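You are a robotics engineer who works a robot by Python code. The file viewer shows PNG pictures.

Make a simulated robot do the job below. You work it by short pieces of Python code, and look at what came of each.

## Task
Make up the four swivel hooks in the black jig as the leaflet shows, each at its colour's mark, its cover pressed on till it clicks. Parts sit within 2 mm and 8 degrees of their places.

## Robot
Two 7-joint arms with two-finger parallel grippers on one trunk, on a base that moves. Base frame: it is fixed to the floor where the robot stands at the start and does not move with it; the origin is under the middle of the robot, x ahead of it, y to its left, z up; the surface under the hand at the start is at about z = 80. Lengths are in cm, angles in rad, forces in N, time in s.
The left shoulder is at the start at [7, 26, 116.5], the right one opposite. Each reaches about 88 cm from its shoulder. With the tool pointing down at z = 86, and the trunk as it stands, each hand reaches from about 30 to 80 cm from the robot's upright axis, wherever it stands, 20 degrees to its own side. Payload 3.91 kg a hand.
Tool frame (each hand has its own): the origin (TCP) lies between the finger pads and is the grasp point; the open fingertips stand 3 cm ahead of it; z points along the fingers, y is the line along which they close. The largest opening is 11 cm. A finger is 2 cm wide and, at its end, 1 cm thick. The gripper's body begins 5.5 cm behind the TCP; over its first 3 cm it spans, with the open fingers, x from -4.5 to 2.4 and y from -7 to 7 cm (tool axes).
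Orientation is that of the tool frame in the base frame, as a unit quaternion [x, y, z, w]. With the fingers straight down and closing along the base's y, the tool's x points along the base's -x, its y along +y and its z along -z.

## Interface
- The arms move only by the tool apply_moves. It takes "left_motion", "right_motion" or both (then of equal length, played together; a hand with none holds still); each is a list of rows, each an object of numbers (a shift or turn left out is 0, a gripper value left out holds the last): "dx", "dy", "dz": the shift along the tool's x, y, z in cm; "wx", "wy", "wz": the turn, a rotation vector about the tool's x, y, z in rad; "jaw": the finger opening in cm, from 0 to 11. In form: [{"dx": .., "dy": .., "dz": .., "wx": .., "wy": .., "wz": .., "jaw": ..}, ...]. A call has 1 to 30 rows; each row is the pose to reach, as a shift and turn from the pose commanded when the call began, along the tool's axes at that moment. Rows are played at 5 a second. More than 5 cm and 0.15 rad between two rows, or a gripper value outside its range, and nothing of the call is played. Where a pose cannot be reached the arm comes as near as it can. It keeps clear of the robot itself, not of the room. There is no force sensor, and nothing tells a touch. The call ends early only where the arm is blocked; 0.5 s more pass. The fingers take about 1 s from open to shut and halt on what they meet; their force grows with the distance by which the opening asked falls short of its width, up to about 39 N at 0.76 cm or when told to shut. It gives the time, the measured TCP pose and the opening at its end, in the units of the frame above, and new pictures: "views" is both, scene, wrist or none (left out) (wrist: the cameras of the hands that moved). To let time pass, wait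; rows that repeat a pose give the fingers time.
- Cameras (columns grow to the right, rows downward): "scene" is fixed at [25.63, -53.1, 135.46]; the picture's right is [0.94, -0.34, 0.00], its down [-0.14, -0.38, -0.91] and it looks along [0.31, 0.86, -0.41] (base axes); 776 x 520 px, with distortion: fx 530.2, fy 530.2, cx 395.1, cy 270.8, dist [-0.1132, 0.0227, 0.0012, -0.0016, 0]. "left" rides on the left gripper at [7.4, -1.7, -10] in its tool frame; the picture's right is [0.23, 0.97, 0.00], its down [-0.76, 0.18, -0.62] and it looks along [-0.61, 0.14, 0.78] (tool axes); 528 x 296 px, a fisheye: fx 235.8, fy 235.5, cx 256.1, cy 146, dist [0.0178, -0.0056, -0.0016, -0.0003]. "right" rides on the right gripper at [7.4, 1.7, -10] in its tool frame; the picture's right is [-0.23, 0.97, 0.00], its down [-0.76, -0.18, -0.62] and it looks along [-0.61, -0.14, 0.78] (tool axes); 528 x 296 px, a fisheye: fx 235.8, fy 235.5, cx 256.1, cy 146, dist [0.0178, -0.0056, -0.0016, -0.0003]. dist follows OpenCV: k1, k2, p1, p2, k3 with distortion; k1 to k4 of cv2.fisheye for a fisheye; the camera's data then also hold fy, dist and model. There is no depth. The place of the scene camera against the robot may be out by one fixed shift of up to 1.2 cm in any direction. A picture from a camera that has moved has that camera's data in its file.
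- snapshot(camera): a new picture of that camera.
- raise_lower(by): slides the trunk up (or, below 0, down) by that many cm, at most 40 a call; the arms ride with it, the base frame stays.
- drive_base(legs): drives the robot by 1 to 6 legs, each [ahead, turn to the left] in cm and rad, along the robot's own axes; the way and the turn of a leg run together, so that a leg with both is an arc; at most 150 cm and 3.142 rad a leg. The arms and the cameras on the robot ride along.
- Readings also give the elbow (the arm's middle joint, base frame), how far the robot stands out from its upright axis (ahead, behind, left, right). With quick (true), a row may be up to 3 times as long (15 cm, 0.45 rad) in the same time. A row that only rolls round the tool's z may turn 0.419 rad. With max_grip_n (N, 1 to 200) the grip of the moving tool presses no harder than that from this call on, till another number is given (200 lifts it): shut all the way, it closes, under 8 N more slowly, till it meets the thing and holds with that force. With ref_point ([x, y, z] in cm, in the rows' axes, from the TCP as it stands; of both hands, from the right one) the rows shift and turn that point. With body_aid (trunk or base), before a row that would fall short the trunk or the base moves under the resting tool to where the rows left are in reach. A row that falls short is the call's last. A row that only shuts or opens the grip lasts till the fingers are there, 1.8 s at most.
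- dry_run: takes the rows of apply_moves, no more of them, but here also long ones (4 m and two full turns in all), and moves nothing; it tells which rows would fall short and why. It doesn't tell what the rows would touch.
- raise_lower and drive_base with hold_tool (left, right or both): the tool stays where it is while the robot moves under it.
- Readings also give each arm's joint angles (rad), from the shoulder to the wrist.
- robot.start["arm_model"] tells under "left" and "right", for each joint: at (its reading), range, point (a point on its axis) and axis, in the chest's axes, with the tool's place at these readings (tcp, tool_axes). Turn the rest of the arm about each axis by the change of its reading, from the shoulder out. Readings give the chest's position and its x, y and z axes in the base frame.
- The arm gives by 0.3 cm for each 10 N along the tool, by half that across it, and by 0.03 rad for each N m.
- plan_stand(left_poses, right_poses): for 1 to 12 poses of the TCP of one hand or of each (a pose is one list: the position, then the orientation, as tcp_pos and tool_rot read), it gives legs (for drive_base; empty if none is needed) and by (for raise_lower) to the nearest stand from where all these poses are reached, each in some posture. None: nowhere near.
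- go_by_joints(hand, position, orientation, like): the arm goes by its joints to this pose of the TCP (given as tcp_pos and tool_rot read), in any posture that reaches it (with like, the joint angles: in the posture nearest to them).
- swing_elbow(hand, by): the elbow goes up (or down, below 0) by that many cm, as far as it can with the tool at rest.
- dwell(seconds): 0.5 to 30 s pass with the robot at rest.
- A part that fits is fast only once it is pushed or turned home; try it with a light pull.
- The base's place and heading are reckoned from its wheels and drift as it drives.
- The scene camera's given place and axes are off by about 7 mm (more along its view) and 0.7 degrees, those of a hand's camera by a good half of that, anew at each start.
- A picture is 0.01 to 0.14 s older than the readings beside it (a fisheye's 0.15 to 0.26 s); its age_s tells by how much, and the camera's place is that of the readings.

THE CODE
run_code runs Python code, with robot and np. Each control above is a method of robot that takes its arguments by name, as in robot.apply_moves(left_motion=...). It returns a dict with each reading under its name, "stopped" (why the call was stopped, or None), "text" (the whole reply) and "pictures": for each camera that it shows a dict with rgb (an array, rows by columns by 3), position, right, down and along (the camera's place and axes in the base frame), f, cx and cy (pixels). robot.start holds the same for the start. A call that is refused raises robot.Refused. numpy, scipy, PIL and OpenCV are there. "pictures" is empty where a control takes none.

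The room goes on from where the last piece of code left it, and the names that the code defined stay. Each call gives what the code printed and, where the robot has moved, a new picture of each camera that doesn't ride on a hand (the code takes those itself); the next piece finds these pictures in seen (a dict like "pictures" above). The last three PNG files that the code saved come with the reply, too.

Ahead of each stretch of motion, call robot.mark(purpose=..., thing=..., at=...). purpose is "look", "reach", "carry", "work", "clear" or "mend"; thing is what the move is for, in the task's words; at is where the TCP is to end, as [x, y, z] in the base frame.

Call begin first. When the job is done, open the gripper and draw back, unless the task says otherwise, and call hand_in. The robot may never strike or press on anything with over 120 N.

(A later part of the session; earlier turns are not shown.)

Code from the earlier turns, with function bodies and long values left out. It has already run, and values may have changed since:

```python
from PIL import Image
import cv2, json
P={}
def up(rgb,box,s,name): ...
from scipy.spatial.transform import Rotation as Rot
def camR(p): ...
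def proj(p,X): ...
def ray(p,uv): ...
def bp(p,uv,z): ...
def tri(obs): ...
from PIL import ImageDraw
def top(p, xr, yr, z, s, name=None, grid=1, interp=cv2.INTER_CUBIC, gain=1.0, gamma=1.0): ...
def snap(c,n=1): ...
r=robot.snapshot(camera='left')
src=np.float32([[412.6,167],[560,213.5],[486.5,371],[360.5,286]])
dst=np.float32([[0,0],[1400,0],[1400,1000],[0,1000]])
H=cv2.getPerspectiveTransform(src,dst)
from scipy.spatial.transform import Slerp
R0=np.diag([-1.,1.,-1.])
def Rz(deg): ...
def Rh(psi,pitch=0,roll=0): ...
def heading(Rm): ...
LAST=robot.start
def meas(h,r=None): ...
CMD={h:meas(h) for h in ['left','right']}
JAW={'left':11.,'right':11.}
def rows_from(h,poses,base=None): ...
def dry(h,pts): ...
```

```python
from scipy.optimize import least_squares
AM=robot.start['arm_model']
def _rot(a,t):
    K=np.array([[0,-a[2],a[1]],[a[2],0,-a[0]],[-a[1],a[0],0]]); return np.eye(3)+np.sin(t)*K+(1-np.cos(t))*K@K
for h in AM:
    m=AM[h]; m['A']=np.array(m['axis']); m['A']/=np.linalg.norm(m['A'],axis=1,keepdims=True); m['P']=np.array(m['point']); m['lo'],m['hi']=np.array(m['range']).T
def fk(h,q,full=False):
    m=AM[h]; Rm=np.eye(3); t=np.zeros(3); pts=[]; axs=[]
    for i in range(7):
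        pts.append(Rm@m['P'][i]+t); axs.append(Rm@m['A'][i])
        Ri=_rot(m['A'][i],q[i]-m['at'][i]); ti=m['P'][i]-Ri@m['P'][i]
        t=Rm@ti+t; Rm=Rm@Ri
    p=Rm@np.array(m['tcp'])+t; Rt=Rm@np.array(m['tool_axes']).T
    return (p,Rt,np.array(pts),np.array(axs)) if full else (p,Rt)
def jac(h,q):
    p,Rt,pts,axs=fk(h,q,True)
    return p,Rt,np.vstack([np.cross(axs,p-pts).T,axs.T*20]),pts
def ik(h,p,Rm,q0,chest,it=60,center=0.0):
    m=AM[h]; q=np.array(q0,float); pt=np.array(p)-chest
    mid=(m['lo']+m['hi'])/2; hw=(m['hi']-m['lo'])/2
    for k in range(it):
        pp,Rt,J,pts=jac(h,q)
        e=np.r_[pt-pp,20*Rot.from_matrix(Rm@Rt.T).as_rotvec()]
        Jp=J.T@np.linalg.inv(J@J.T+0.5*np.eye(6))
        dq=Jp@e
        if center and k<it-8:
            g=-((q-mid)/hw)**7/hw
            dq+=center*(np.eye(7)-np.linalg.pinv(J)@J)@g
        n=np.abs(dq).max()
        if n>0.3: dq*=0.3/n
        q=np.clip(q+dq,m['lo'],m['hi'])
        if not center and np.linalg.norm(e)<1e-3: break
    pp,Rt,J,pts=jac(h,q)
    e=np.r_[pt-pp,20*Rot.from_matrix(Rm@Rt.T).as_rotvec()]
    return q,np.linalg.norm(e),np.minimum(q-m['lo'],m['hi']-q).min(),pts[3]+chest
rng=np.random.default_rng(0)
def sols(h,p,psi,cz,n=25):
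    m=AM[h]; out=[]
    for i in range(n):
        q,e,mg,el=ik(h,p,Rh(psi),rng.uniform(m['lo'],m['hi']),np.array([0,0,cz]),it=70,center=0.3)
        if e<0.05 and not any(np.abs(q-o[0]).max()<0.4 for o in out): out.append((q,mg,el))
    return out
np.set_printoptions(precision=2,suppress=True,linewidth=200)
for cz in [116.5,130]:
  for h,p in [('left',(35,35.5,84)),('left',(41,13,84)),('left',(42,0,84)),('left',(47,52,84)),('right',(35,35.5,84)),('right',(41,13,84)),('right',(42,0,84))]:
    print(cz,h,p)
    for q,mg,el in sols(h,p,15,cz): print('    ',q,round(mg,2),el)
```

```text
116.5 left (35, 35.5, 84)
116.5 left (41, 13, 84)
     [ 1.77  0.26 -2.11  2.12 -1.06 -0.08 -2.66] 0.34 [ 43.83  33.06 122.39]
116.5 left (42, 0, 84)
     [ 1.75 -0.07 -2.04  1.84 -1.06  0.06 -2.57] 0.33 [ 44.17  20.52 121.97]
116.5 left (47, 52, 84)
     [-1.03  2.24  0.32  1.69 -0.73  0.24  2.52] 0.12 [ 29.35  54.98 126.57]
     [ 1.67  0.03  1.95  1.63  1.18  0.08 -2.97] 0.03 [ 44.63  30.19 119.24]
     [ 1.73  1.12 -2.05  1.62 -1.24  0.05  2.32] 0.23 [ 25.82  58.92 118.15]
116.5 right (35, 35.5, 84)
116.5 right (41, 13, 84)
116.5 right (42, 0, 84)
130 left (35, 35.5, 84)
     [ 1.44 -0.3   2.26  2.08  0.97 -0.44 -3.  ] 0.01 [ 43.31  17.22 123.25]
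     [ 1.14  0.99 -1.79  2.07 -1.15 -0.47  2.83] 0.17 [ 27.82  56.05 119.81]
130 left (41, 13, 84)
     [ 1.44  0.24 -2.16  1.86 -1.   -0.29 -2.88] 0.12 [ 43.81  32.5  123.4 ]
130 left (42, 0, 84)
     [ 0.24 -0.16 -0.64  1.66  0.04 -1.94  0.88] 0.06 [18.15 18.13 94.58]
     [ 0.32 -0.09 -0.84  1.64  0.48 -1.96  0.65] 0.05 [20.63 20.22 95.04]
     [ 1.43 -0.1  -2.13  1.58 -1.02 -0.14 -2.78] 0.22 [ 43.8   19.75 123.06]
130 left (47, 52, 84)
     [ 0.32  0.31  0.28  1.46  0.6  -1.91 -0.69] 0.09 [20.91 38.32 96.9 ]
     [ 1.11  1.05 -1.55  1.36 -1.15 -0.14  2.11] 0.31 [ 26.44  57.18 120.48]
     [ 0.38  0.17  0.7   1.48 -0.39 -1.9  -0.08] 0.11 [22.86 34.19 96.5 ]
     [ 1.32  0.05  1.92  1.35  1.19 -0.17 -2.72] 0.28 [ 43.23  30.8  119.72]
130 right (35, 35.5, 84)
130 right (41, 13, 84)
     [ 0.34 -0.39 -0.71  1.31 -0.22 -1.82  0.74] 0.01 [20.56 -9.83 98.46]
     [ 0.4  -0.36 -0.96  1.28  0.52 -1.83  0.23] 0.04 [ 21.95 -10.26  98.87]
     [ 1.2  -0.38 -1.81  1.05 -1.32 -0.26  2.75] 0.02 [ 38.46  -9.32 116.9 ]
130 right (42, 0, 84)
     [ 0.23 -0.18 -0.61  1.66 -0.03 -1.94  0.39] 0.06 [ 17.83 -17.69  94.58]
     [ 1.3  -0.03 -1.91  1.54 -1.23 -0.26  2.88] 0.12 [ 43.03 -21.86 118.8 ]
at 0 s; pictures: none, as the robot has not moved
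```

```python
def ik2(h,p,Rm,q0,chest):
    q,e,mg,el=ik(h,p,Rm,q0,chest,it=50,center=0.3)
    return ik(h,p,Rm,q,chest,it=60)
pts={'jigR':(35,35.5),'jigRloop':(30.5,34.5),'jigG':(41,12.7),'spr1':(42,-0.5),'spr2':(47,0),'covY':(30,44),'covG':(29,49),'bodyY':(47,52.5),'gateR':(49,26),'gateY':(57,25),'loop1':(52.5,16),'gateG':(59.5,14),'loop2':(59,7),'gateB':(69,8),'loop4':(81,11)}
for cz in [128,135,142]:
    print('chest',cz)
    for k,xy in pts.items():
        s=''
        for z in [83.5,92]:
            q,e,mg,el=ik2('left',xy+(z,),Rh(15),[0.2,0.2,0,1.6,0,-1.6,0],np.array([0,0,cz]))
            s+=f'  z{z}: e={e:.1f} mg={mg:.2f} {q} el={el}'
        print(f'{k:9s}',s)
```

```text
.3  -0.13 -0.76  1.68  0.28 -1.99  0.77] el=[20.02 19.05 93.03]  z92: e=6.8 mg=0.00 [ 0.34 -0.23 -0.63  1.85  0.05 -2.01  0.89] el=[21.57 15.76 94.48]
spr2        z83.5: e=0.0 mg=0.07 [ 0.38 -0.17 -0.68  1.52  0.32 -1.94  0.65] el=[23.02 17.72 94.6 ]  z92: e=4.8 mg=0.00 [ 0.43 -0.24 -0.56  1.69  0.07 -2.01  0.8 ] el=[24.65 15.46 96.08]
covY        z83.5: e=2.2 mg=0.00 [-0.1   0.03  0.56  2.15  0.16 -2.01 -0.43] el=[ 5.93 28.79 90.16]  z92: e=12.5 mg=0.00 [-0.05  0.26  0.43  2.37  0.34 -2.01 -0.38] el=[ 8.1  37.11 91.72]
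covG        z83.5: e=2.0 mg=0.00 [-0.03  0.04  0.74  2.07  0.11 -2.01 -0.57] el=[ 8.05 29.61 90.23]  z92: e=11.8 mg=0.00 [ 0.06  0.16  0.73  2.28  0.1  -2.01 -0.55] el=[11.5  34.1  91.19]
bodyY       z83.5: e=0.0 mg=0.08 [ 0.35  0.22  0.55  1.52 -0.01 -1.93 -0.32] el=[21.95 35.84 94.53]  z92: e=4.7 mg=0.00 [ 0.42  0.27  0.53  1.68  0.   -2.01 -0.32] el=[24.26 37.46 96.2 ]
gateR       z83.5: e=0.1 mg=0.00 [ 0.26  0.05 -0.08  1.75  0.16 -2.01  0.19] el=[19.72 27.5  92.27]  z92: e=7.7 mg=0.00 [ 0.37  0.01 -0.01  1.92  0.02 -2.01  0.25] el=[23.43 26.31 93.78]
gateY       z83.5: e=0.0 mg=0.11 [ 0.47  0.01 -0.09  1.43  0.16 -1.9   0.18] el=[26.76 26.28 95.59]  z92: e=3.6 mg=0.00 [ 0.54  0.   -0.04  1.59  0.04 -2.01  0.26] el=[29.19 25.96 97.2 ]
loop1       z83.5: e=0.0 mg=0.05 [ 0.38 -0.03 -0.31  1.57  0.23 -1.95  0.35] el=[23.75 23.82 94.01]  z92: e=5.4 mg=0.00 [ 0.46 -0.08 -0.22  1.74  0.04 -2.01  0.46] el=[26.36 22.22 95.57]
gateG       z83.5: e=0.0 mg=0.19 [ 0.57 -0.11 -0.27  1.24  0.24 -1.82  0.32] el=[29.71 21.14 97.97]  z92: e=1.3 mg=0.00 [ 0.63 -0.1  -0.25  1.41  0.15 -2.01  0.4 ] el=[31.59 21.28 99.47]
loop2       z83.5: e=0.0 mg=0.21 [ 0.6  -0.19 -0.36  1.16  0.24 -1.79  0.43] el=[30.13 17.63 99.09]  z92: e=0.4 mg=0.00 [ 0.66 -0.18 -0.39  1.33  0.25 -2.01  0.45] el=[ 32.06  18.11 100.6 ]
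gateB       z83.5: e=0.3 mg=0.06 [ 1.13 -0.26 -0.12  0.1  -0.   -1.24  0.54] el=[ 41.38  16.   115.39]  z92: e=0.0 mg=0.16 [ 0.98 -0.24 -0.17  0.7   0.09 -1.7   0.47] el=[ 39.07  16.42 110.1 ]
loop4       z83.5: e=10.1 mg=0.21 [ 1.03 -0.19 -0.1   0.43  0.   -1.4   0.45] el=[ 40.43  18.51 111.65]  z92: e=8.0 mg=0.00 [ 1.32 -0.21 -0.05  0.03  0.   -1.33  0.46] el=[ 43.62  17.96 122.01]
chest 135
jigR        z83.5: e=0.0 mg=0.16 [-0.12  0.03  0.21  1.95  0.21 -1.85 -0.15] el=[ 5.44 27.9  97.12]  z92: e=3.7 mg=0.00 [-0.05  0.06  0.24  2.17  0.13 -2.01 -0.08] el=[ 8.03 28.93 97.17]
jigRloop    z83.5: e=0.0 mg=0.17 [-0.25  0.03  0.18  2.06  0.28 -1.84 -0.18] el=[ 0.76 27.74 97.59]  z92: e=3.6 mg=0.00 [-0.19  0.11  0.16  2.29  0.26 -2.01 -0.09] el=[ 2.97 30.67 97.54]
jigG        z83.5: e=0.0 mg=0.17 [ 0.09  0.02 -0.48  1.76  0.24 -1.84  0.51] el=[13.19 25.39 97.55]  z92: e=2.8 mg=0.00 [ 0.15 -0.01 -0.43  1.97  0.1  -2.01  0.6 ] el=[15.31 24.36 98.  ]
spr1        z83.5: e=0.0 mg=0.23 [ 0.24 -0.14 -0.73  1.5   0.28 -1.78  0.73] el=[17.98 18.7  99.4 ]  z92: e=0.8 mg=0.00 [ 0.3  -0.14 -0.73  1.71  0.22 -2.01  0.81] el=[ 20.13  18.59 100.16]
spr2        z83.5: e=0.0 mg=0.21 [ 0.33 -0.19 -0.62  1.34  0.26 -1.72  0.65] el=[ 21.19  16.99 100.96]  z92: e=0.0 mg=0.02 [ 0.4  -0.17 -0.68  1.56  0.31 -1.99  0.66] el=[ 23.5   17.75 101.82]
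covY        z83.5: e=0.0 mg=0.16 [-0.13 -0.01  0.54  1.96  0.22 -1.85 -0.49] el=[ 4.55 27.16 97.13]  z92: e=3.7 mg=0.00 [-0.08  0.04  0.57  2.18  0.14 -2.01 -0.42] el=[ 6.6  29.08 97.17]
covG        z83.5: e=0.0 mg=0.16 [-0.06 -0.01  0.74  1.9   0.14 -1.85 -0.61] el=[ 6.9  27.85 97.08]  z92: e=3.5 mg=0.00 [-0.01  0.05  0.75  2.11  0.08 -2.01 -0.56] el=[ 8.69 29.94 97.28]
bodyY       z83.5: e=0.0 mg=0.29 [ 0.32  0.2   0.56  1.34 -0.05 -1.72 -0.29] el=[ 21.1   35.32 101.01]  z92: e=0.0 mg=0.03 [ 0.36  0.23  0.55  1.55 -0.01 -1.97 -0.32] el=[ 22.26  36.06 101.73]
gateR       z83.5: e=0.0 mg=0.21 [ 0.22  0.02 -0.07  1.57  0.18 -1.79  0.15] el=[18.2  26.72 98.74]  z92: e=1.3 mg=0.00 [ 0.27  0.03 -0.06  1.78  0.1  -2.01  0.22] el=[20.17 27.12 99.42]
gateY       z83.5: e=0.0 mg=0.32 [ 0.44 -0.01 -0.05  1.24  0.14 -1.68  0.17] el=[ 25.94  25.54 102.11]  z92: e=0.0 mg=0.07 [ 0.48  0.02 -0.09  1.46  0.16 -1.94  0.19] el=[ 27.08  26.4  102.79]
loop1       z83.5: e=0.0 mg=0.27 [ 0.34 -0.06 -0.28  1.39  0.22 -1.74  0.32] el=[ 22.38  22.94 100.43]  z92: e=0.0 mg=0.01 [ 0.39 -0.03 -0.31  1.61  0.22 -2.    0.36] el=[ 24.17  23.88 101.21]
gateG       z83.5: e=0.0 mg=0.27 [ 0.55 -0.13 -0.21  1.04  0.12 -1.6   0.39] el=[ 29.2   20.58 104.69]  z92: e=0.0 mg=0.14 [ 0.58 -0.1  -0.28  1.28  0.24 -1.87  0.32] el=[ 29.99  21.3  105.16]
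loop2       z83.5: e=0.0 mg=0.20 [ 0.59 -0.2  -0.3   0.94  0.06 -1.56  0.56] el=[ 29.89  17.42 105.95]  z92: e=0.0 mg=0.18 [ 0.61 -0.19 -0.38  1.19  0.27 -1.83  0.42] el=[ 30.4   17.77 106.27]
gateB       z83.5: e=3.3 mg=0.16 [ 0.93 -0.24 -0.17  0.33  0.01 -1.27  0.54] el=[ 38.21  16.61 115.54]  z92: e=0.0 mg=0.17 [ 1.05 -0.24 -0.15  0.33 -0.09 -1.39  0.63] el=[ 40.37  16.74 119.46]
loop4       z83.5: e=12.6 mg=0.21 [ 0.96 -0.19 -0.11  0.4   0.01 -1.31  0.45] el=[ 39.22  18.61 116.34]  z92: e=9.5 mg=0.21 [ 1.04 -0.19 -0.1   0.44  0.   -1.41  0.45] el=[ 40.61  18.55 119.01]
chest 142
jigR        z83.5: e=0.0 mg=0.37 [-0.12 -0.03  0.29  1.74  0.11 -1.62 -0.14] el=[  5.52  25.78 104.07]  z92: e=0.0 mg=0.11 [-0.12  0.05  0.21  2.    0.21 -1.9  -0.14] el=[  5.63  28.36 104.14]
jigRloop    z83.5: e=0.0 mg=0.34 [-0.23 -0.06  0.28  1.85  0.17 -1.61 -0.19] el=[  1.18  24.52 104.51]  z92: e=0.0 mg=0.12 [-0.24  0.05  0.17  2.11  0.28 -1.89 -0.16] el=[  0.91  28.34 104.6 ]
jigG        z83.5: e=0.0 mg=0.38 [ 0.06 -0.02 -0.43  1.54  0.21 -1.61  0.48] el=[ 12.19  23.97 104.45]  z92: e=0.0 mg=0.12 [ 0.1   0.03 -0.49  1.8   0.23 -1.88  0.52] el=[ 13.55  25.55 104.61]
spr1        z83.5: e=0.0 mg=0.23 [ 0.21 -0.17 -0.65  1.28  0.15 -1.55  0.78] el=[ 17.16  17.74 106.37]  z92: e=0.0 mg=0.18 [ 0.25 -0.13 -0.74  1.54  0.28 -1.82  0.73] el=[ 18.36  18.87 106.49]
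spr2        z83.5: e=0.0 mg=0.19 [ 0.32 -0.21 -0.55  1.1   0.06 -1.49  0.79] el=[ 21.2   16.47 108.11]  z92: e=0.0 mg=0.22 [ 0.34 -0.19 -0.64  1.39  0.28 -1.77  0.64] el=[ 21.49  17.19 108.04]
covY        z83.5: e=0.0 mg=0.32 [-0.11 -0.08  0.64  1.75  0.05 -1.62 -0.44] el=[  5.45  24.96 104.08]  z92: e=0.0 mg=0.11 [-0.13  0.    0.53  2.01  0.22 -1.9  -0.48] el=[  4.55  27.71 104.16]
covG        z83.5: e=0.0 mg=0.36 [-0.04 -0.05  0.82  1.68 -0.03 -1.62 -0.52] el=[  7.55  26.51 104.05]  z92: e=0.0 mg=0.11 [-0.06  0.01  0.72  1.94  0.15 -1.9  -0.61] el=[  6.86  28.34 104.11]
bodyY       z83.5: e=0.0 mg=0.52 [ 0.33  0.22  0.55  1.09 -0.08 -1.48 -0.25] el=[ 21.33  35.92 108.28]  z92: e=0.0 mg=0.24 [ 0.33  0.21  0.56  1.38 -0.04 -1.77 -0.3 ] el=[ 21.21  35.35 108.06]
gateR       z83.5: e=0.0 mg=0.40 [ 0.21 -0.   -0.02  1.35  0.1  -1.57  0.18] el=[ 18.07  25.79 105.69]  z92: e=0.0 mg=0.17 [ 0.22  0.03 -0.08  1.62  0.18 -1.84  0.16] el=[ 18.42  26.95 105.81]
gateY       z83.5: e=0.0 mg=0.39 [ 0.46 -0.01 -0.02  0.98  0.04 -1.44  0.25] el=[ 26.69  25.41 109.56]  z92: e=0.0 mg=0.28 [ 0.44 -0.   -0.06  1.29  0.16 -1.73  0.17] el=[ 26.01  25.69 109.15]
loop1       z83.5: e=0.0 mg=0.32 [ 0.34 -0.08 -0.21  1.16  0.09 -1.51  0.39] el=[ 22.45  22.22 107.53]  z92: e=0.0 mg=0.22 [ 0.35 -0.05 -0.29  1.44  0.24 -1.79  0.32] el=[ 22.59  23.18 107.5 ]
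gateG       z83.5: e=0.0 mg=0.28 [ 0.61 -0.12 -0.19  0.7  -0.03 -1.32  0.52] el=[ 31.02  20.73 113.08]  z92: e=0.0 mg=0.28 [ 0.55 -0.12 -0.22  1.09  0.15 -1.65  0.36] el=[ 29.17  20.63 111.66]
loop2       z83.5: e=0.0 mg=0.20 [ 0.69 -0.21 -0.3   0.53 -0.12 -1.24  0.73] el=[ 32.71  17.38 115.44]  z92: e=0.0 mg=0.20 [ 0.58 -0.2  -0.31  1.    0.1  -1.61  0.53] el=[ 29.75  17.38 112.86]
gateB       z83.5: e=6.7 mg=0.18 [ 0.8  -0.22 -0.19  0.42  0.01 -1.21  0.53] el=[ 35.59  17.11 118.66]  z92: e=2.4 mg=0.08 [ 1.05 -0.25 -0.14  0.11  0.   -1.17  0.54] el=[ 40.22  16.11 126.53]
loop4       z83.5: e=15.5 mg=0.22 [ 0.88 -0.18 -0.12  0.4   0.01 -1.22  0.45] el=[ 37.68  18.84 120.82]  z92: e=12.1 mg=0.21 [ 0.98 -0.19 -0.11  0.4   0.01 -1.33  0.45] el=[ 39.54  18.56 123.92]
at 0 s; pictures: none, as the robot has not moved
```

```python
q0=np.array(robot.start['left_joint angles']); ch=np.array([0,0,142.])
qt,e,mg,el=ik2('left',(40,40,94.5),Rh(15),[0.2,0.2,0,1.6,0,-1.6,0],ch); print(qt,e,mg,el)
for s in np.linspace(0,1,11):
    p,Rt,pp,ax=fk('left',q0+(qt-q0)*s,True); print(round(s,1),p+ch,'z axis',Rt[:,2],'elbow',pp[3]+ch)
# rough triangulation of jig corners & others
print(tri([(P['left'],(203.5,44.5)),(P['right'],(431.5,46.5)),(P['scene'],(313,323.5))]))
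print(tri([(P['left'],(203.5,44.5)),(P['right'],(431.5,46.5))]))
```

```text
[ 0.06  0.07  0.33  1.88  0.12 -1.96 -0.19] 3.216872638215746e-14 0.04300045916000439 [ 12.09  29.65 104.56]
0.0 [ 36.51  49.2  135.73] z axis [ 0.  0. -1.] elbow [ 12.68  55.41 165.33]
0.1 [ 42.46  49.81 132.64] z axis [ 0.3  -0.1  -0.95] elbow [ 11.62  59.82 158.61]
0.2 [ 48.06  50.43 131.16] z axis [ 0.57 -0.15 -0.81] elbow [ 10.73  62.67 151.09]
0.3 [ 52.5   52.01 130.65] z axis [ 0.79 -0.12 -0.61] elbow [ 10.07  63.82 143.11]
0.4 [ 55.2   54.83 129.85] z axis [ 0.91  0.02 -0.42] elbow [  9.68  63.22 135.05]
0.5 [ 55.87  58.32 127.46] z axis [ 0.92  0.22 -0.32] elbow [  9.57  60.9  127.3 ]
0.6 [ 54.61  61.15 122.63] z axis [ 0.84  0.43 -0.34] elbow [  9.74  56.97 120.22]
0.7 [ 51.81  61.66 115.48] z axis [ 0.67  0.56 -0.49] elbow [ 10.14  51.6  114.15]
0.8 [ 48.06  58.47 107.13] z axis [ 0.45  0.53 -0.71] elbow [ 10.72  45.05 109.38]
0.9 [43.95 51.05 99.46] z axis [ 0.22  0.34 -0.92] elbow [ 11.4   37.62 106.13]
1.0 [40.  40.  94.5] z axis [ 0. -0. -1.] elbow [ 12.09  29.65 104.56]
(array([40.71, 40.84, 81.35]), [array([-1.11,  2.12]), array([1.88, 3.52]), array([-4.76,  3.73])])
(array([40.33, 40.87, 80.56]), [array([ 0.29, -1.06]), array([0.04, 0.84])])
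at 0 s; pictures: none, as the robot has not moved
```

```python
VIEWS=[]   # (tag, hand, tcp, R, jaw, picture)
def keep(tag,h='left',n=8):
    p=snap(h,n); t,Rm=meas(h); p['tcp']=t; p['R']=Rm; p['jaw']=LAST[h+'_gripper_width']; p['tag']=tag; p['hand']=h
    VIEWS.append(p); return p
for h in ['left','right']:
    p=P[h]; p['tcp'],p['R']=meas(h); p['jaw']=11.; p['tag']='start'; p['hand']=h; VIEWS.append(p)
robot.mark(purpose='reach',thing='red hook body',at=[37,37,93.5])
LAST=robot.raise_lower(by=25.5); print(LAST['text'])
qt,e,mg,el=ik2('left',(37,37,93.5),Rh(15),[0.2,0.2,0,1.6,0,-1.6,0],np.array(LAST['chest position'])); print(qt,e,mg)
try:
    LAST=robot.go_by_joints(hand='left',position=[37,37,93.5],orientation=Rot.from_matrix(Rh(15)).as_quat().tolist(),like=qt.tolist()); print(LAST['text'])
    CMD['left']=(np.array([37,37,93.5]),Rh(15))
except robot.Refused as ex: print('refused',ex)
v=keep('in1'); up(v['rgb'],(0,0,528,296),3,'z1.png')
```

```text
clock: 3.8
left_tcp_pos: [36.58, 49.33, 135.56]
left_tool_rot: [-0.001, 1.0, 0.0, -0.001]
left_gripper_width: 11.0
left_joint angles: [-0.113, 2.236, 0.206, 2.075, -1.26, 0.595, 2.279]
left_elbow: [12.45, 55.36, 165.26]
right_tcp_pos: [31.57, 3.31, 140.12]
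right_tool_rot: [-0.001, 1.0, 0.0, 0.001]
right_gripper_width: 11.0
right_joint angles: [2.313, -0.035, -1.438, 1.974, -1.309, 0.709, -2.555]
right_elbow: [34.52, -21.7, 167.6]
trunk travel left (down, up): [-93.0, 1.0]
robot x, y, heading: [-0.3, -0.28, 0.006]
stands out: [42.7, 28.4, 63.8, 32.3]
chest position: [0.1, 0.03, 141.83]
chest axes: [[1.0, 0.0, -0.0003], [0.0, 1.0, -0.0004], [0.0003, 0.0004, 1.0]]
[-0.05  0.06  0.25  1.98  0.18 -1.95 -0.15] 2.4256739319998822e-14 0.05520304547576971
refused it found no way there; nothing moved
at 4 s; pictures: scene, z1.png
```

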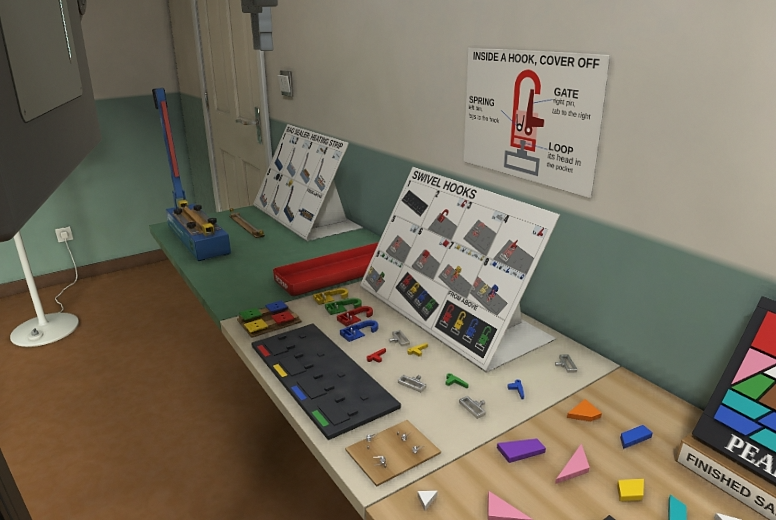

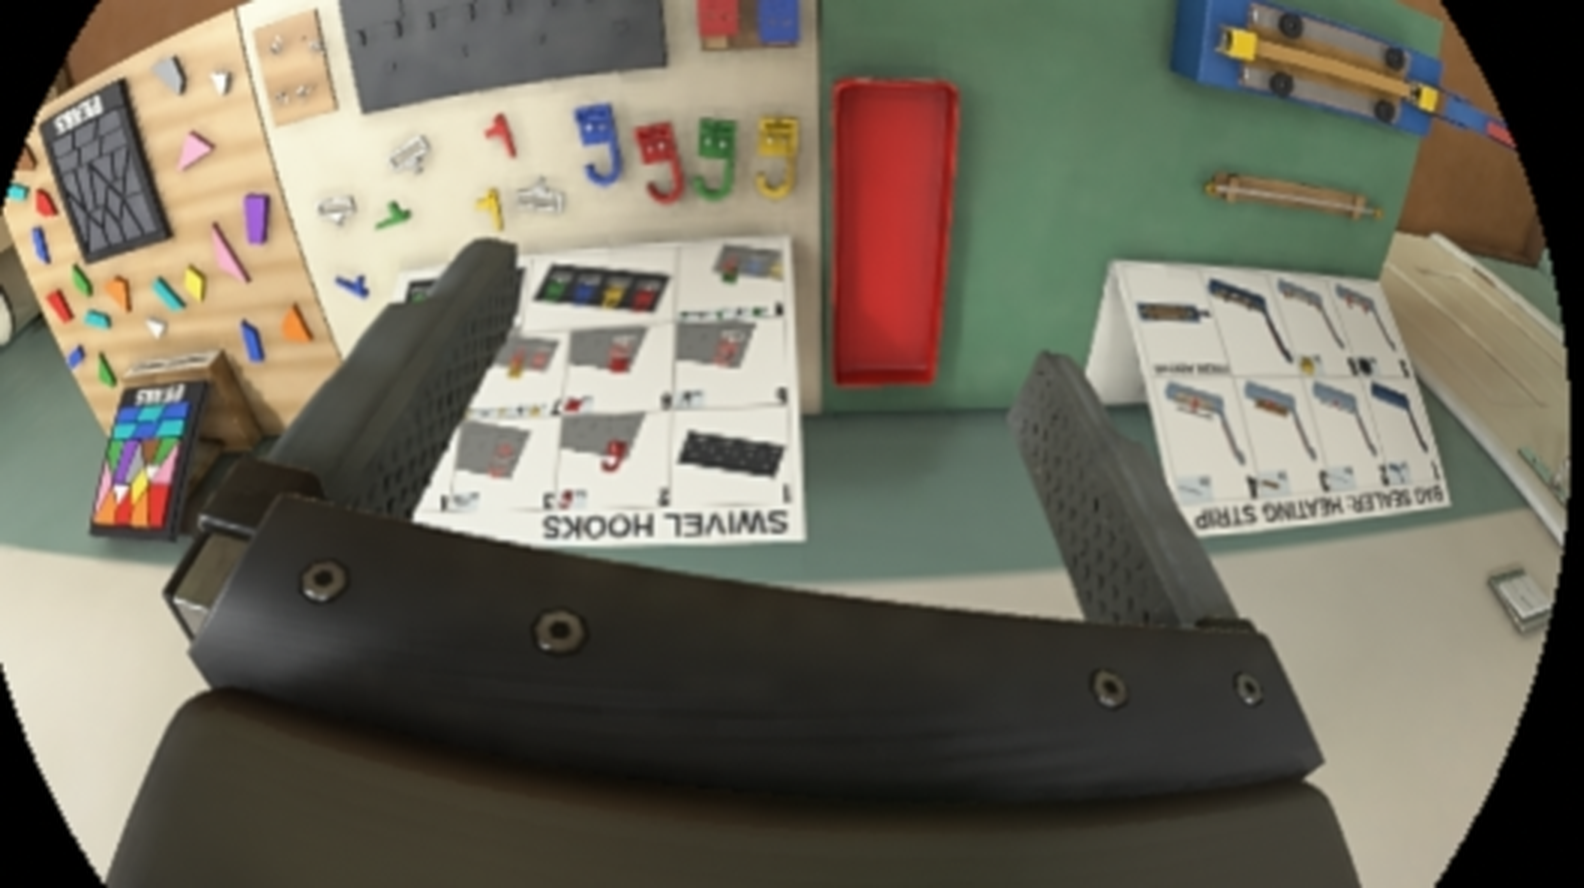

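```python
ch=np.array(LAST['chest position']); q0=np.array(LAST['left_joint angles'])
def sweep(qa,qb,ch,h='left'):
    pa=fk(h,qa)[0]; pb=fk(h,qb)[0]; out=[]
    for s in np.linspace(0,1,21):
        p=fk(h,qa+(qb-qa)*s)[0]; t=np.clip((p-pa)@(pb-pa)/((pb-pa)@(pb-pa)),0,1); out.append(np.r_[p+ch,np.linalg.norm(p-pa-t*(pb-pa))])
    return np.array(out)
qi=q0+(qt-q0)*0.6
f=least_squares(lambda q:np.r_[(fk('left',q)[0]+ch-np.array([45,50,118]))*0.1,q-qi],qi,bounds=(AM['left']['lo']+.1,AM['left']['hi']-.1))
qm=f.x; pm,Rm=fk('left',qm); pm=pm+ch; print(qm,pm,Rm[:,2])
print(sweep(q0,qm,ch)[::4]); print(sweep(qm,qt,ch)[::4])
robot.mark(purpose='reach',thing='red hook body',at=[37,37,93.5])
try:
    LAST=robot.go_by_joints(hand='left',position=pm.tolist(),orientation=Rot.from_matrix(Rm).as_quat().tolist(),like=qm.tolist()); print(LAST['left_joint angles'])
    LAST=robot.go_by_joints(hand='left',position=[37,37,93.5],orientation=Rot.from_matrix(Rh(15)).as_quat().tolist(),like=qt.tolist()); print(LAST['text'])
    CMD['left']=(np.array([37,37,93.5]),Rh(15))
except robot.Refused as ex: print('refused',ex)
v=keep('in2'); up(v['rgb'],(0,0,528,296),3,'z1.png')
```

```text
[-0.31  0.9   0.29  2.31 -0.42 -1.03  0.82] [ 46.91  50.19 117.42] [ 0.86  0.29 -0.43]
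[[ 36.67  49.26 135.67   0.  ]
 [ 41.96  48.36 129.07   1.88]
 [ 46.54  46.56 125.     4.75]
 [ 49.47  45.99 122.92   6.37]
 [ 49.83  47.54 121.01   5.01]
 [ 46.91  50.19 117.42   0.  ]]
[[ 46.91  50.19 117.42   0.  ]
 [ 45.65  53.31 113.62   4.6 ]
 [ 43.46  53.91 108.28   7.75]
 [ 40.99  51.34 102.33   8.38]
 [ 38.74  45.53  97.01   5.83]
 [ 37.    37.    93.5    0.  ]]
[-0.326, 0.93, 0.26, 2.299, -0.344, -1.019, 0.801]
refused it found no way there; nothing moved
at 7 s; pictures: scene, z1.png
```

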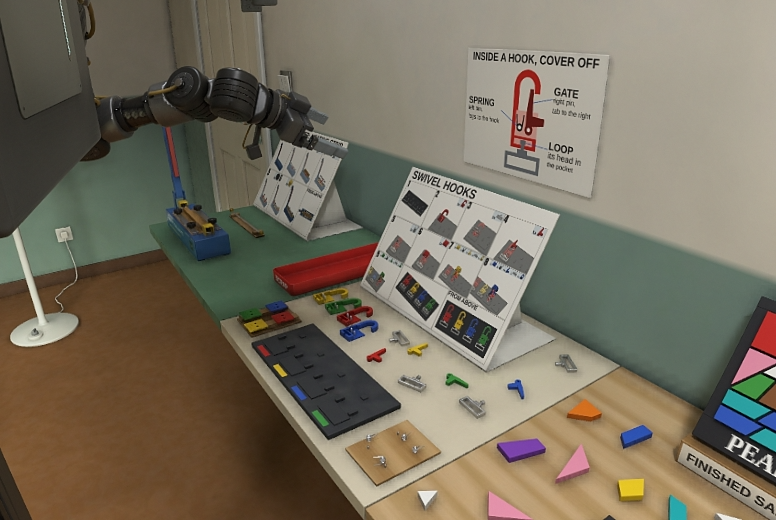

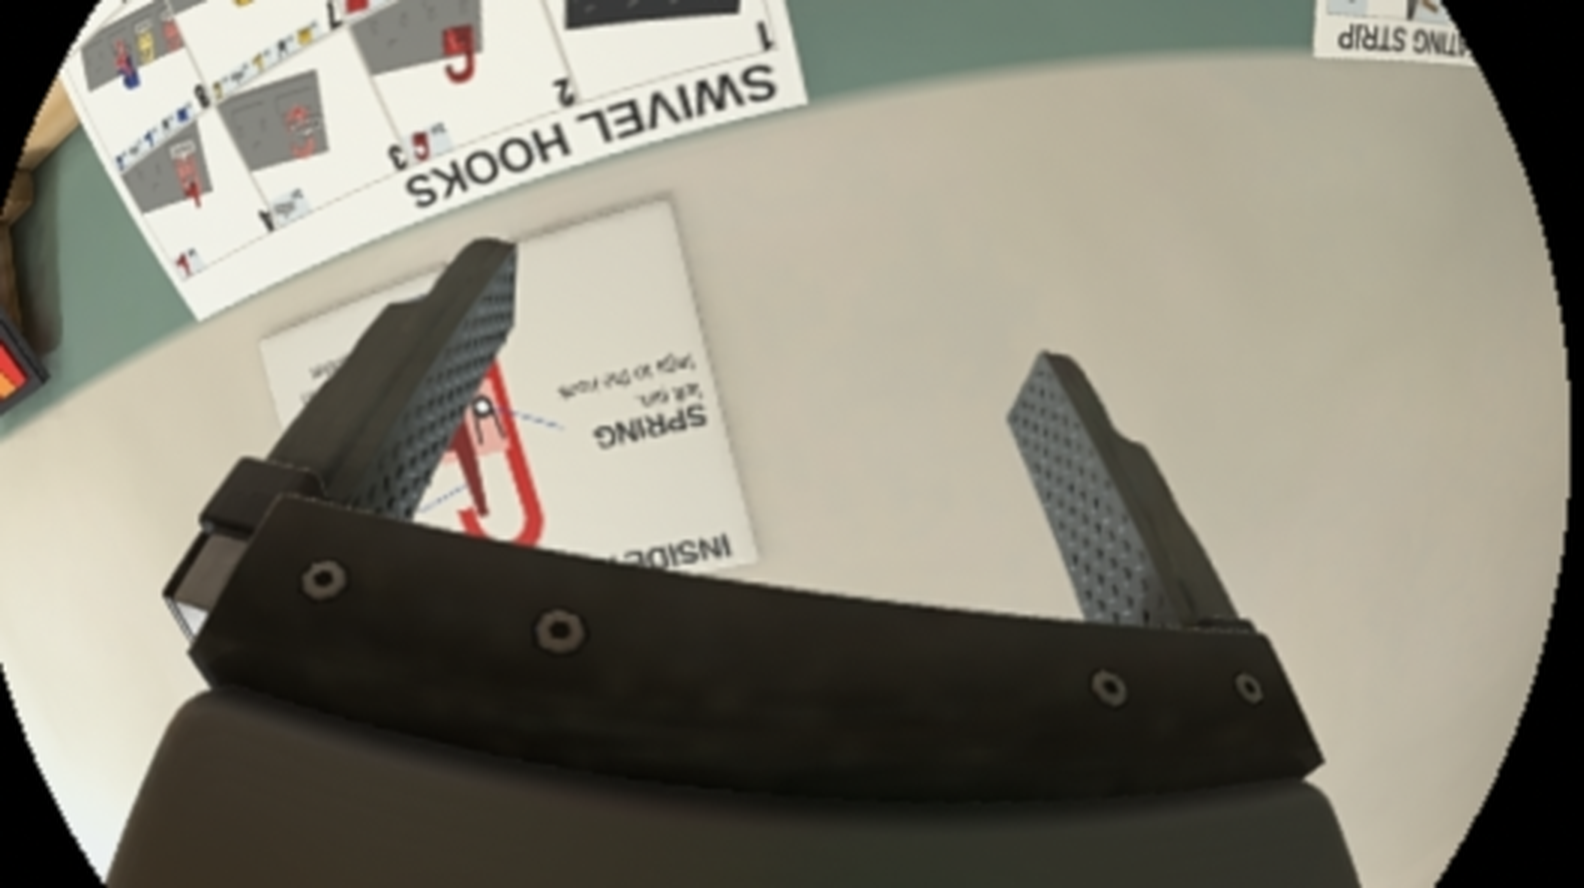

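```python
print(LAST['text'])
CMD['left']=meas('left')
for tgt in [((37,37,93.5),15),((37,37,91),15),((37,37,88),15),((42,39,93),15),((49,41.5,83.5),24),((35,35.5,84),15)]:
    print(tgt,dry('left',[tgt]))
print(dry('left',[((42,39,91),15),((49,41.5,83.5),24),((35,35.5,84),15),((41,13,84),15),((42,0,84),15),((59,7,84),15),((59,7,84),-75),((56,30,84),-90),((56,30,84),-170)]))
```

```text
clock: 6.9
left_tcp_pos: [46.83, 50.21, 117.33]
left_tool_rot: [0.065, 0.842, 0.209, 0.493]
left_gripper_width: 11.0
left_joint angles: [-0.326, 0.93, 0.26, 2.299, -0.344, -1.019, 0.801]
left_elbow: [2.85, 56.7, 120.23]
right_tcp_pos: [31.49, 3.43, 140.28]
right_tool_rot: [-0.001, 1.0, 0.0, 0.001]
right_gripper_width: 11.0
right_joint angles: [2.311, -0.037, -1.438, 1.976, -1.307, 0.705, -2.552]
right_elbow: [34.68, -21.62, 167.66]
trunk travel left (down, up): [-93.0, 1.0]
robot x, y, heading: [-0.3, -0.28, 0.006]
stands out: [50.6, 28.4, 65.1, 32.3]
chest position: [-0.11, 0.01, 142.12]
chest axes: [[1.0, 0.0, -0.0003], [0.0, 1.0, -0.0003], [0.0003, 0.0003, 1.0]]
((37, 37, 93.5), 15) every row is in reach
((37, 37, 91), 15) every row is in reach
((37, 37, 88), 15) every row is in reach
((42, 39, 93), 15) every row is in reach
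((49, 41.5, 83.5), 24) every row is in reach
((35, 35.5, 84), 15) every row is in reach
every row is in reach
at 7 s; pictures: scene
```

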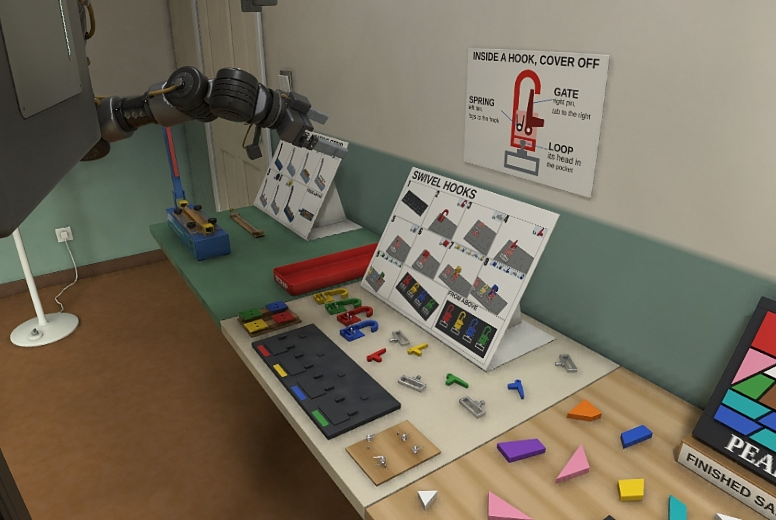

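```python
def path(start,wps,v=3.5,w=0.13,blend=2.0,vend=None,j0=None):
    # start=(p,R); wps=[(p,R,jaw or None)]; returns list of poses with rounded corners and eased ends
    ps=[np.array(start[0],float)]+[np.array(a[0],float) for a in wps]
    Rs=[start[1]]+[Rh(a[1]) if np.isscalar(a[1]) else a[1] for a in wps]
    js=[j0]
    for a in wps: js.append(a[2] if len(a)>2 and a[2] is not None else js[-1])
    vs=[(a[3] if len(a)>3 else v) for a in wps]
    dur=[]
    for i in range(len(wps)):
        rv=Rot.from_matrix(Rs[i].T@Rs[i+1]).as_rotvec(); ang=np.linalg.norm(rv)
        ww=0.36 if (ang>1e-6 and np.linalg.norm(ps[i+1]-ps[i])<1e-6 and np.hypot(*rv[:2])<1e-4) else w
        dur.append(max(np.linalg.norm(ps[i+1]-ps[i])/vs[i],ang/ww,abs(js[i+1]-js[i])/2.5,0.3))
    T=np.r_[0,np.cumsum(dur)]; sl=Slerp(T,Rot.from_matrix(np.array(Rs)))
    n=int(np.ceil(T[-1]+blend-1e-6)); k=n/(T[-1]+blend)
    out=[]
    for i in range(1,n+1):
        t=i/k; ts=np.clip(t-np.linspace(0,blend,15),0,T[-1])
        p=np.array([np.interp(ts,T,np.array(ps)[:,c]).mean() for c in range(3)])
        out.append((p,sl(ts).mean().as_matrix(),float(np.interp(ts,T,js).mean())))
    return out
def play(h,poses,**kw):
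    global LAST
    for i in range(0,len(poses),30):
        seg=poses[i:i+30]
        rows=rows_from(h,[(p,Rm,None if j is None else min(11,max(0,j))) for p,Rm,j in seg])
        if all(j is None or abs(j-JAW[h])<1e-6 for _,_,j in seg):
            for r_ in rows: r_.pop('jaw',None)
        LAST=robot.apply_moves(**{h+'_motion':rows},**kw)
        CMD[h]=(seg[-1][0].copy(),seg[-1][1].copy())
        if seg[-1][2] is not None: JAW[h]=seg[-1][2]
        if LAST['stopped']:
            print('STOPPED',LAST['stopped']); print(LAST['text']); CMD[h]=meas(h); return False
    return True
def status(h='left'):
    t,Rm=meas(h); c,Rc=CMD[h]
    print('t',LAST['clock'],'tcp',t,'head %.2f'%heading(Rm),'meas-cmd',t-c,'rot',np.degrees(Rot.from_matrix(Rm@Rc.T).as_rotvec()),'jaw',LAST[h+'_gripper_width'],'q',np.array(LAST[h+'_joint angles']),'chest',LAST['chest position'])
def go(wps,h='left',v=3.5,w=0.13,blend=1.5,**kw):
    ok=play(h,path(CMD[h],wps,v,w,blend,j0=JAW[h]),**kw); status(h); return ok
robot.mark(purpose='reach',thing='red hook body',at=[37,37,92])
go([((37,37,92),15,11)])
v=keep('in3'); up(v['rgb'],(0,0,528,296),3,'z1.png')
top(v,(26,60),(15,58),80.7,28,'z2.png',2)
```

```text
t 9.5 tcp [37.21 37.33 92.03] head 14.93 meas-cmd [0.21 0.33 0.03] rot [ 0.24 -0.08 -0.07] jaw 11.0 q [ 0.76  0.97 -1.31  1.86 -1.26 -0.53  2.57] chest [-0.12, 0.01, 142.09]
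at 9 s; pictures: scene, z1.png, z2.png
```

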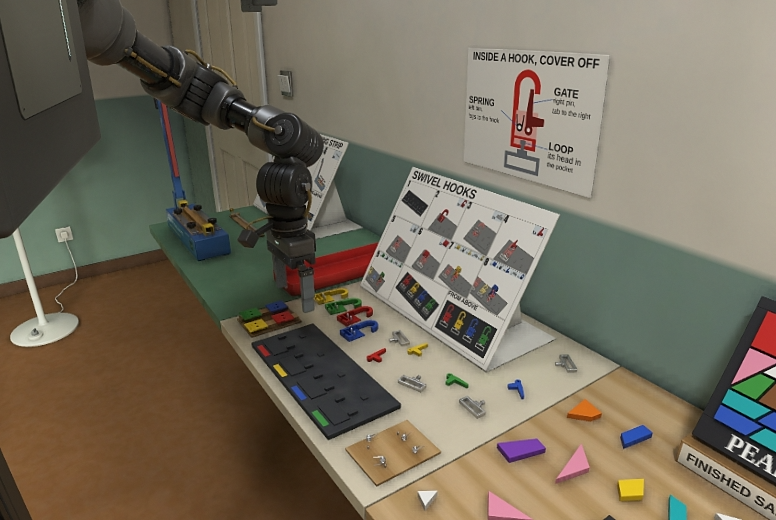

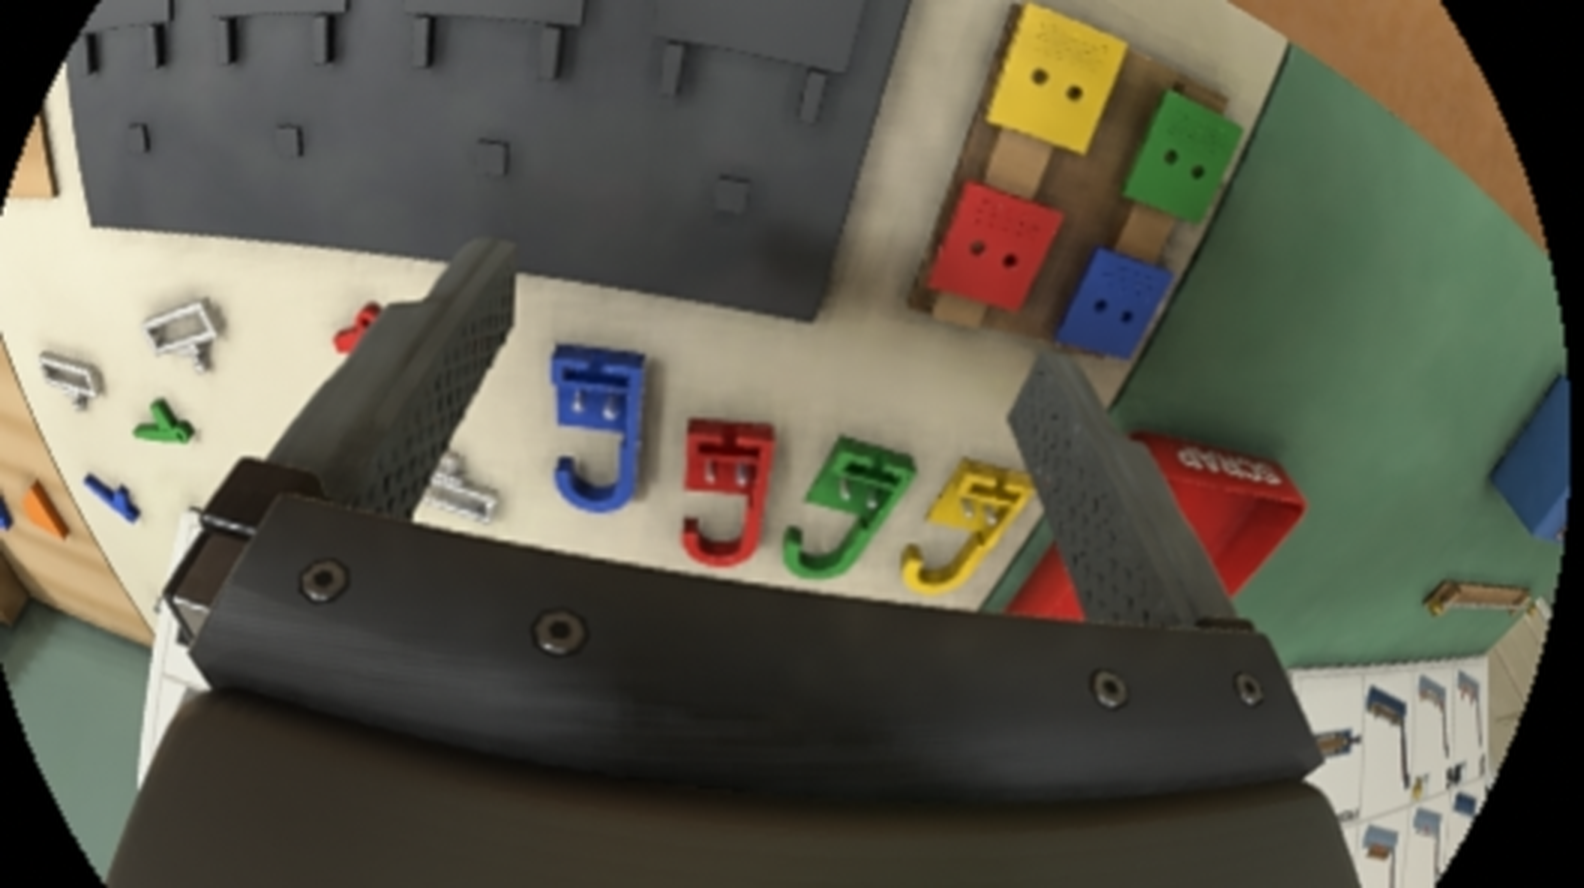

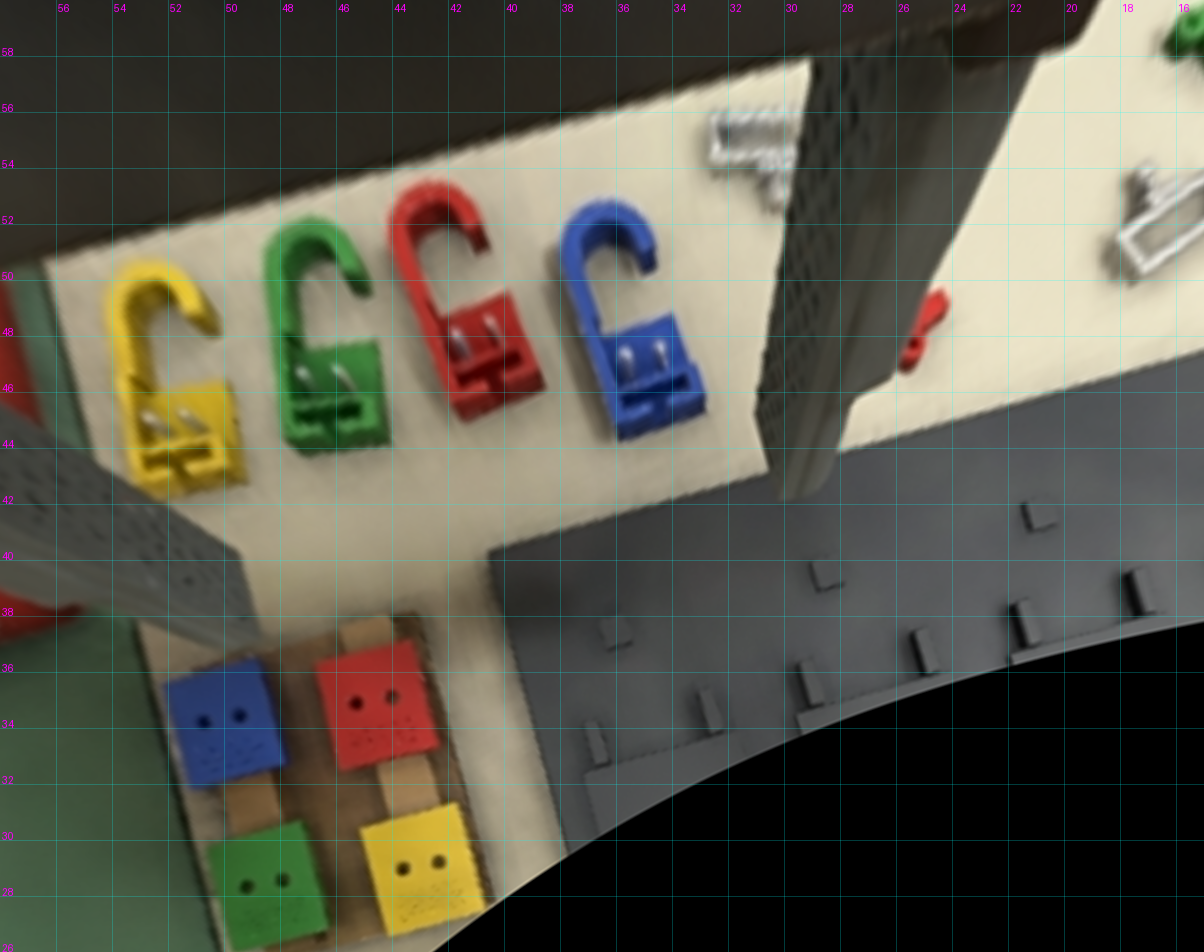

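```python
print(LAST['text'])
print(dry('left',[((49,41.5,83.5),24),((35,35.5,84),15)]))
print(dry('left',[((49,41.5,83.5),24),((35,35.5,84),15),((52,16,84),35)]))
print(dry('left',[((49,41.5,83.5),24),((35,35.5,84),15),((41,13,84),15),((42,0,84),15)]))
def swivel_scan(h,p,psi,q,ch,n=60,step=0.06):
    out=[]
    for sgn in [1,-1]:
        qq=np.array(q); lo,hi=AM[h]['lo'].copy(),AM[h]['hi'].copy()
        AM[h]['lo']=lo-3; AM[h]['hi']=hi+3
        qq=ik(h,p,Rh(psi),qq,ch)[0]; prev=None; res=[]
        for i in range(n):
            J=jac(h,qq)[2]; nv=np.linalg.svd(J)[2][-1]
            if prev is None: nv=nv*np.sign(nv[2])*sgn
            elif nv@prev<0: nv=-nv
            prev=nv; qq,e,_,el=ik(h,p,Rh(psi),qq+step*nv,ch)
            res.append((qq,np.minimum(qq-lo,hi-qq).min(),el))
        AM[h]['lo'],AM[h]['hi']=lo,hi
        out.append(res)
    return out
ch=np.array(LAST['chest position'])
for p in [(37,37,92),(49,41.5,84),(35,35.5,84)]:
    o=swivel_scan('left',p,15,LAST['left_joint angles'],ch,n=100)
    print(p)
    for q,mg,el in o[0][::7]: print('  ',q,round(mg,2),el)
```

```text
clock: 9.5
left_tcp_pos: [37.21, 37.33, 92.03]
left_tool_rot: [-0.13, 0.992, 0.002, 0.001]
left_gripper_width: 11.0
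left_joint angles: [0.764, 0.972, -1.309, 1.861, -1.262, -0.532, 2.574]
left_elbow: [24.04, 55.85, 125.25]
right_tcp_pos: [31.48, 3.43, 140.29]
right_tool_rot: [-0.001, 1.0, 0.0, 0.001]
right_gripper_width: 11.0
right_joint angles: [2.311, -0.037, -1.438, 1.974, -1.309, 0.705, -2.552]
right_elbow: [34.68, -21.62, 167.66]
left joints allow a turn about the tool's z of: [5.585, -0.349]
trunk travel left (down, up): [-93.0, 1.0]
robot x, y, heading: [-0.3, -0.28, 0.006]
stands out: [46.2, 28.4, 63.2, 32.3]
chest position: [-0.12, 0.01, 142.09]
chest axes: [[1.0, 0.0, -0.0002], [0.0, 1.0, -0.0003], [0.0002, 0.0003, 1.0]]
every row is in reach
every row is in reach
every row is in reach
(37, 37, 92)
   [ 0.73  0.96 -1.26  1.85 -1.28 -0.54  2.57] 0.18 [ 23.65  55.41 124.92]
   [ 0.54  0.91 -0.94  1.83 -1.45 -0.61  2.52] 0.02 [ 21.44  54.35 121.47]
   [ 0.39  0.81 -0.64  1.81 -1.64 -0.7   2.48] -0.17 [ 19.48  52.22 117.7 ]
   [ 0.28  0.67 -0.35  1.77 -1.87 -0.81  2.46] -0.4 [ 18.15  48.81 113.92]
   [ 0.25  0.52 -0.11  1.72 -2.13 -0.94  2.48] -0.67 [ 17.96  44.39 110.78]
   [ 0.26  0.37  0.09  1.67 -2.43 -1.06  2.57] -0.96 [ 19.    39.8  108.87]
   [ 0.3   0.25  0.22  1.62 -2.74 -1.14  2.75] -1.28 [ 20.66  35.87 108.12]
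   [ 0.34  0.15  0.31  1.59 -3.06 -1.18  2.99] -1.59 [ 22.15  32.54 107.96]
   [ 0.37  0.05  0.39  1.6  -3.37 -1.17  3.23] -1.91 [ 23.25  29.25 108.  ]
   [ 0.4  -0.05  0.5   1.64 -3.69 -1.11  3.45] -2.22 [ 24.28  25.5  108.36]
   [ 0.46 -0.18  0.68  1.69 -3.99 -1.    3.59] -2.53 [ 25.88  21.34 109.56]
   [ 0.57 -0.29  0.91  1.74 -4.27 -0.88  3.65] -2.8 [ 28.38  17.55 111.97]
   [ 0.68 -0.36  1.13  1.78 -4.47 -0.78  3.65] -3.0 [ 30.86  15.33 114.67]
   [ 0.68 -0.36  1.13  1.78 -4.47 -0.78  3.65] -3.0 [ 30.86  15.33 114.67]
   [ 0.68 -0.36  1.13  1.78 -4.47 -0.78  3.65] -3.0 [ 30.86  15.33 114.67]
(49, 41.5, 84)
   [ 0.81  0.72 -1.28  1.07 -1.07 -0.35  2.01] 0.39 [ 29.58  48.65 121.78]
   [ 0.69  0.68 -0.97  1.03 -1.16 -0.52  1.86] 0.3 [ 27.87  47.87 119.24]
   [ 0.58  0.62 -0.65  1.   -1.23 -0.7   1.71] 0.23 [ 26.35  46.5  116.76]
   [ 0.49  0.54 -0.35  0.98 -1.27 -0.91  1.55] 0.19 [ 25.03  44.57 114.4 ]
   [ 0.43  0.44 -0.06  0.98 -1.27 -1.12  1.36] 0.2 [ 23.88  42.1  112.21]
   [ 0.38  0.34  0.18  1.02 -1.18 -1.31  1.13] 0.28 [ 22.8   39.18 110.25]
   [ 0.34  0.25  0.34  1.1  -0.99 -1.44  0.85] 0.47 [ 21.7   36.27 108.69]
   [ 0.31  0.18  0.4   1.17 -0.73 -1.51  0.56] 0.5 [ 20.73  33.96 107.66]
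   [ 0.28  0.14  0.39  1.23 -0.42 -1.54  0.27] 0.47 [ 20.09  32.31 107.07]
   [ 0.28  0.11  0.35  1.25 -0.11 -1.55  0.  ] 0.46 [ 19.93  31.16 106.82]
   [ 0.29  0.09  0.31  1.25  0.21 -1.55 -0.27] 0.46 [ 20.36  30.31 106.87]
   [ 0.32  0.07  0.28  1.21  0.52 -1.53 -0.54] 0.47 [ 21.43  29.54 107.21]
   [ 0.37  0.05  0.28  1.15  0.81 -1.49 -0.83] 0.45 [ 23.2   28.63 107.92]
   [ 0.44  0.01  0.35  1.07  1.06 -1.41 -1.12] 0.4 [ 25.63  27.36 109.12]
   [ 0.53 -0.05  0.53  1.01  1.22 -1.25 -1.39] 0.24 [ 28.44  25.77 110.85]
(35, 35.5, 84)
   [ 0.59  0.88 -1.3   1.68 -1.05 -0.61  2.37] 0.42 [ 22.27  53.28 120.63]
   [ 0.41  0.83 -0.98  1.66 -1.18 -0.7   2.28] 0.28 [ 19.24  52.3  117.66]
   [ 0.25  0.74 -0.66  1.63 -1.33 -0.81  2.18] 0.14 [ 16.38  50.25 114.48]
   [ 0.14  0.62 -0.36  1.6  -1.48 -0.95  2.07] -0.02 [ 14.    46.96 111.25]
   [ 0.08  0.46 -0.08  1.56 -1.65 -1.11  1.97] -0.19 [ 12.62  42.52 108.4 ]
   [ 0.08  0.29  0.19  1.51 -1.84 -1.29  1.9 ] -0.38 [ 12.73  37.51 106.39]
   [ 0.13  0.16  0.41  1.44 -2.1  -1.46  1.93] -0.63 [ 14.62  33.32 105.66]
   [ 0.2   0.12  0.48  1.35 -2.4  -1.56  2.16] -0.93 [ 17.07  31.82 105.99]
   [ 0.25  0.11  0.45  1.27 -2.67 -1.6   2.47] -1.2 [ 18.89  31.46 106.5 ]
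   [ 0.28  0.1   0.38  1.22 -2.92 -1.62  2.79] -1.46 [ 20.07  31.12 106.86]
   [ 0.29  0.1   0.3   1.21 -3.17 -1.63  3.11] -1.7 [ 20.57  30.55 106.98]
   [ 0.28  0.08  0.22  1.23 -3.42 -1.62  3.44] -1.95 [ 20.35  29.74 106.8 ]
   [ 0.26  0.06  0.17  1.29 -3.68 -1.59  3.76] -2.21 [ 19.48  28.68 106.38]
   [ 0.22  0.02  0.16  1.37 -3.95 -1.54  4.05] -2.49 [ 18.2   27.11 105.87]
   [ 0.2  -0.08  0.28  1.46 -4.25 -1.43  4.25] -2.78 [ 17.47  23.96 105.69]
at 9 s; pictures: scene
```

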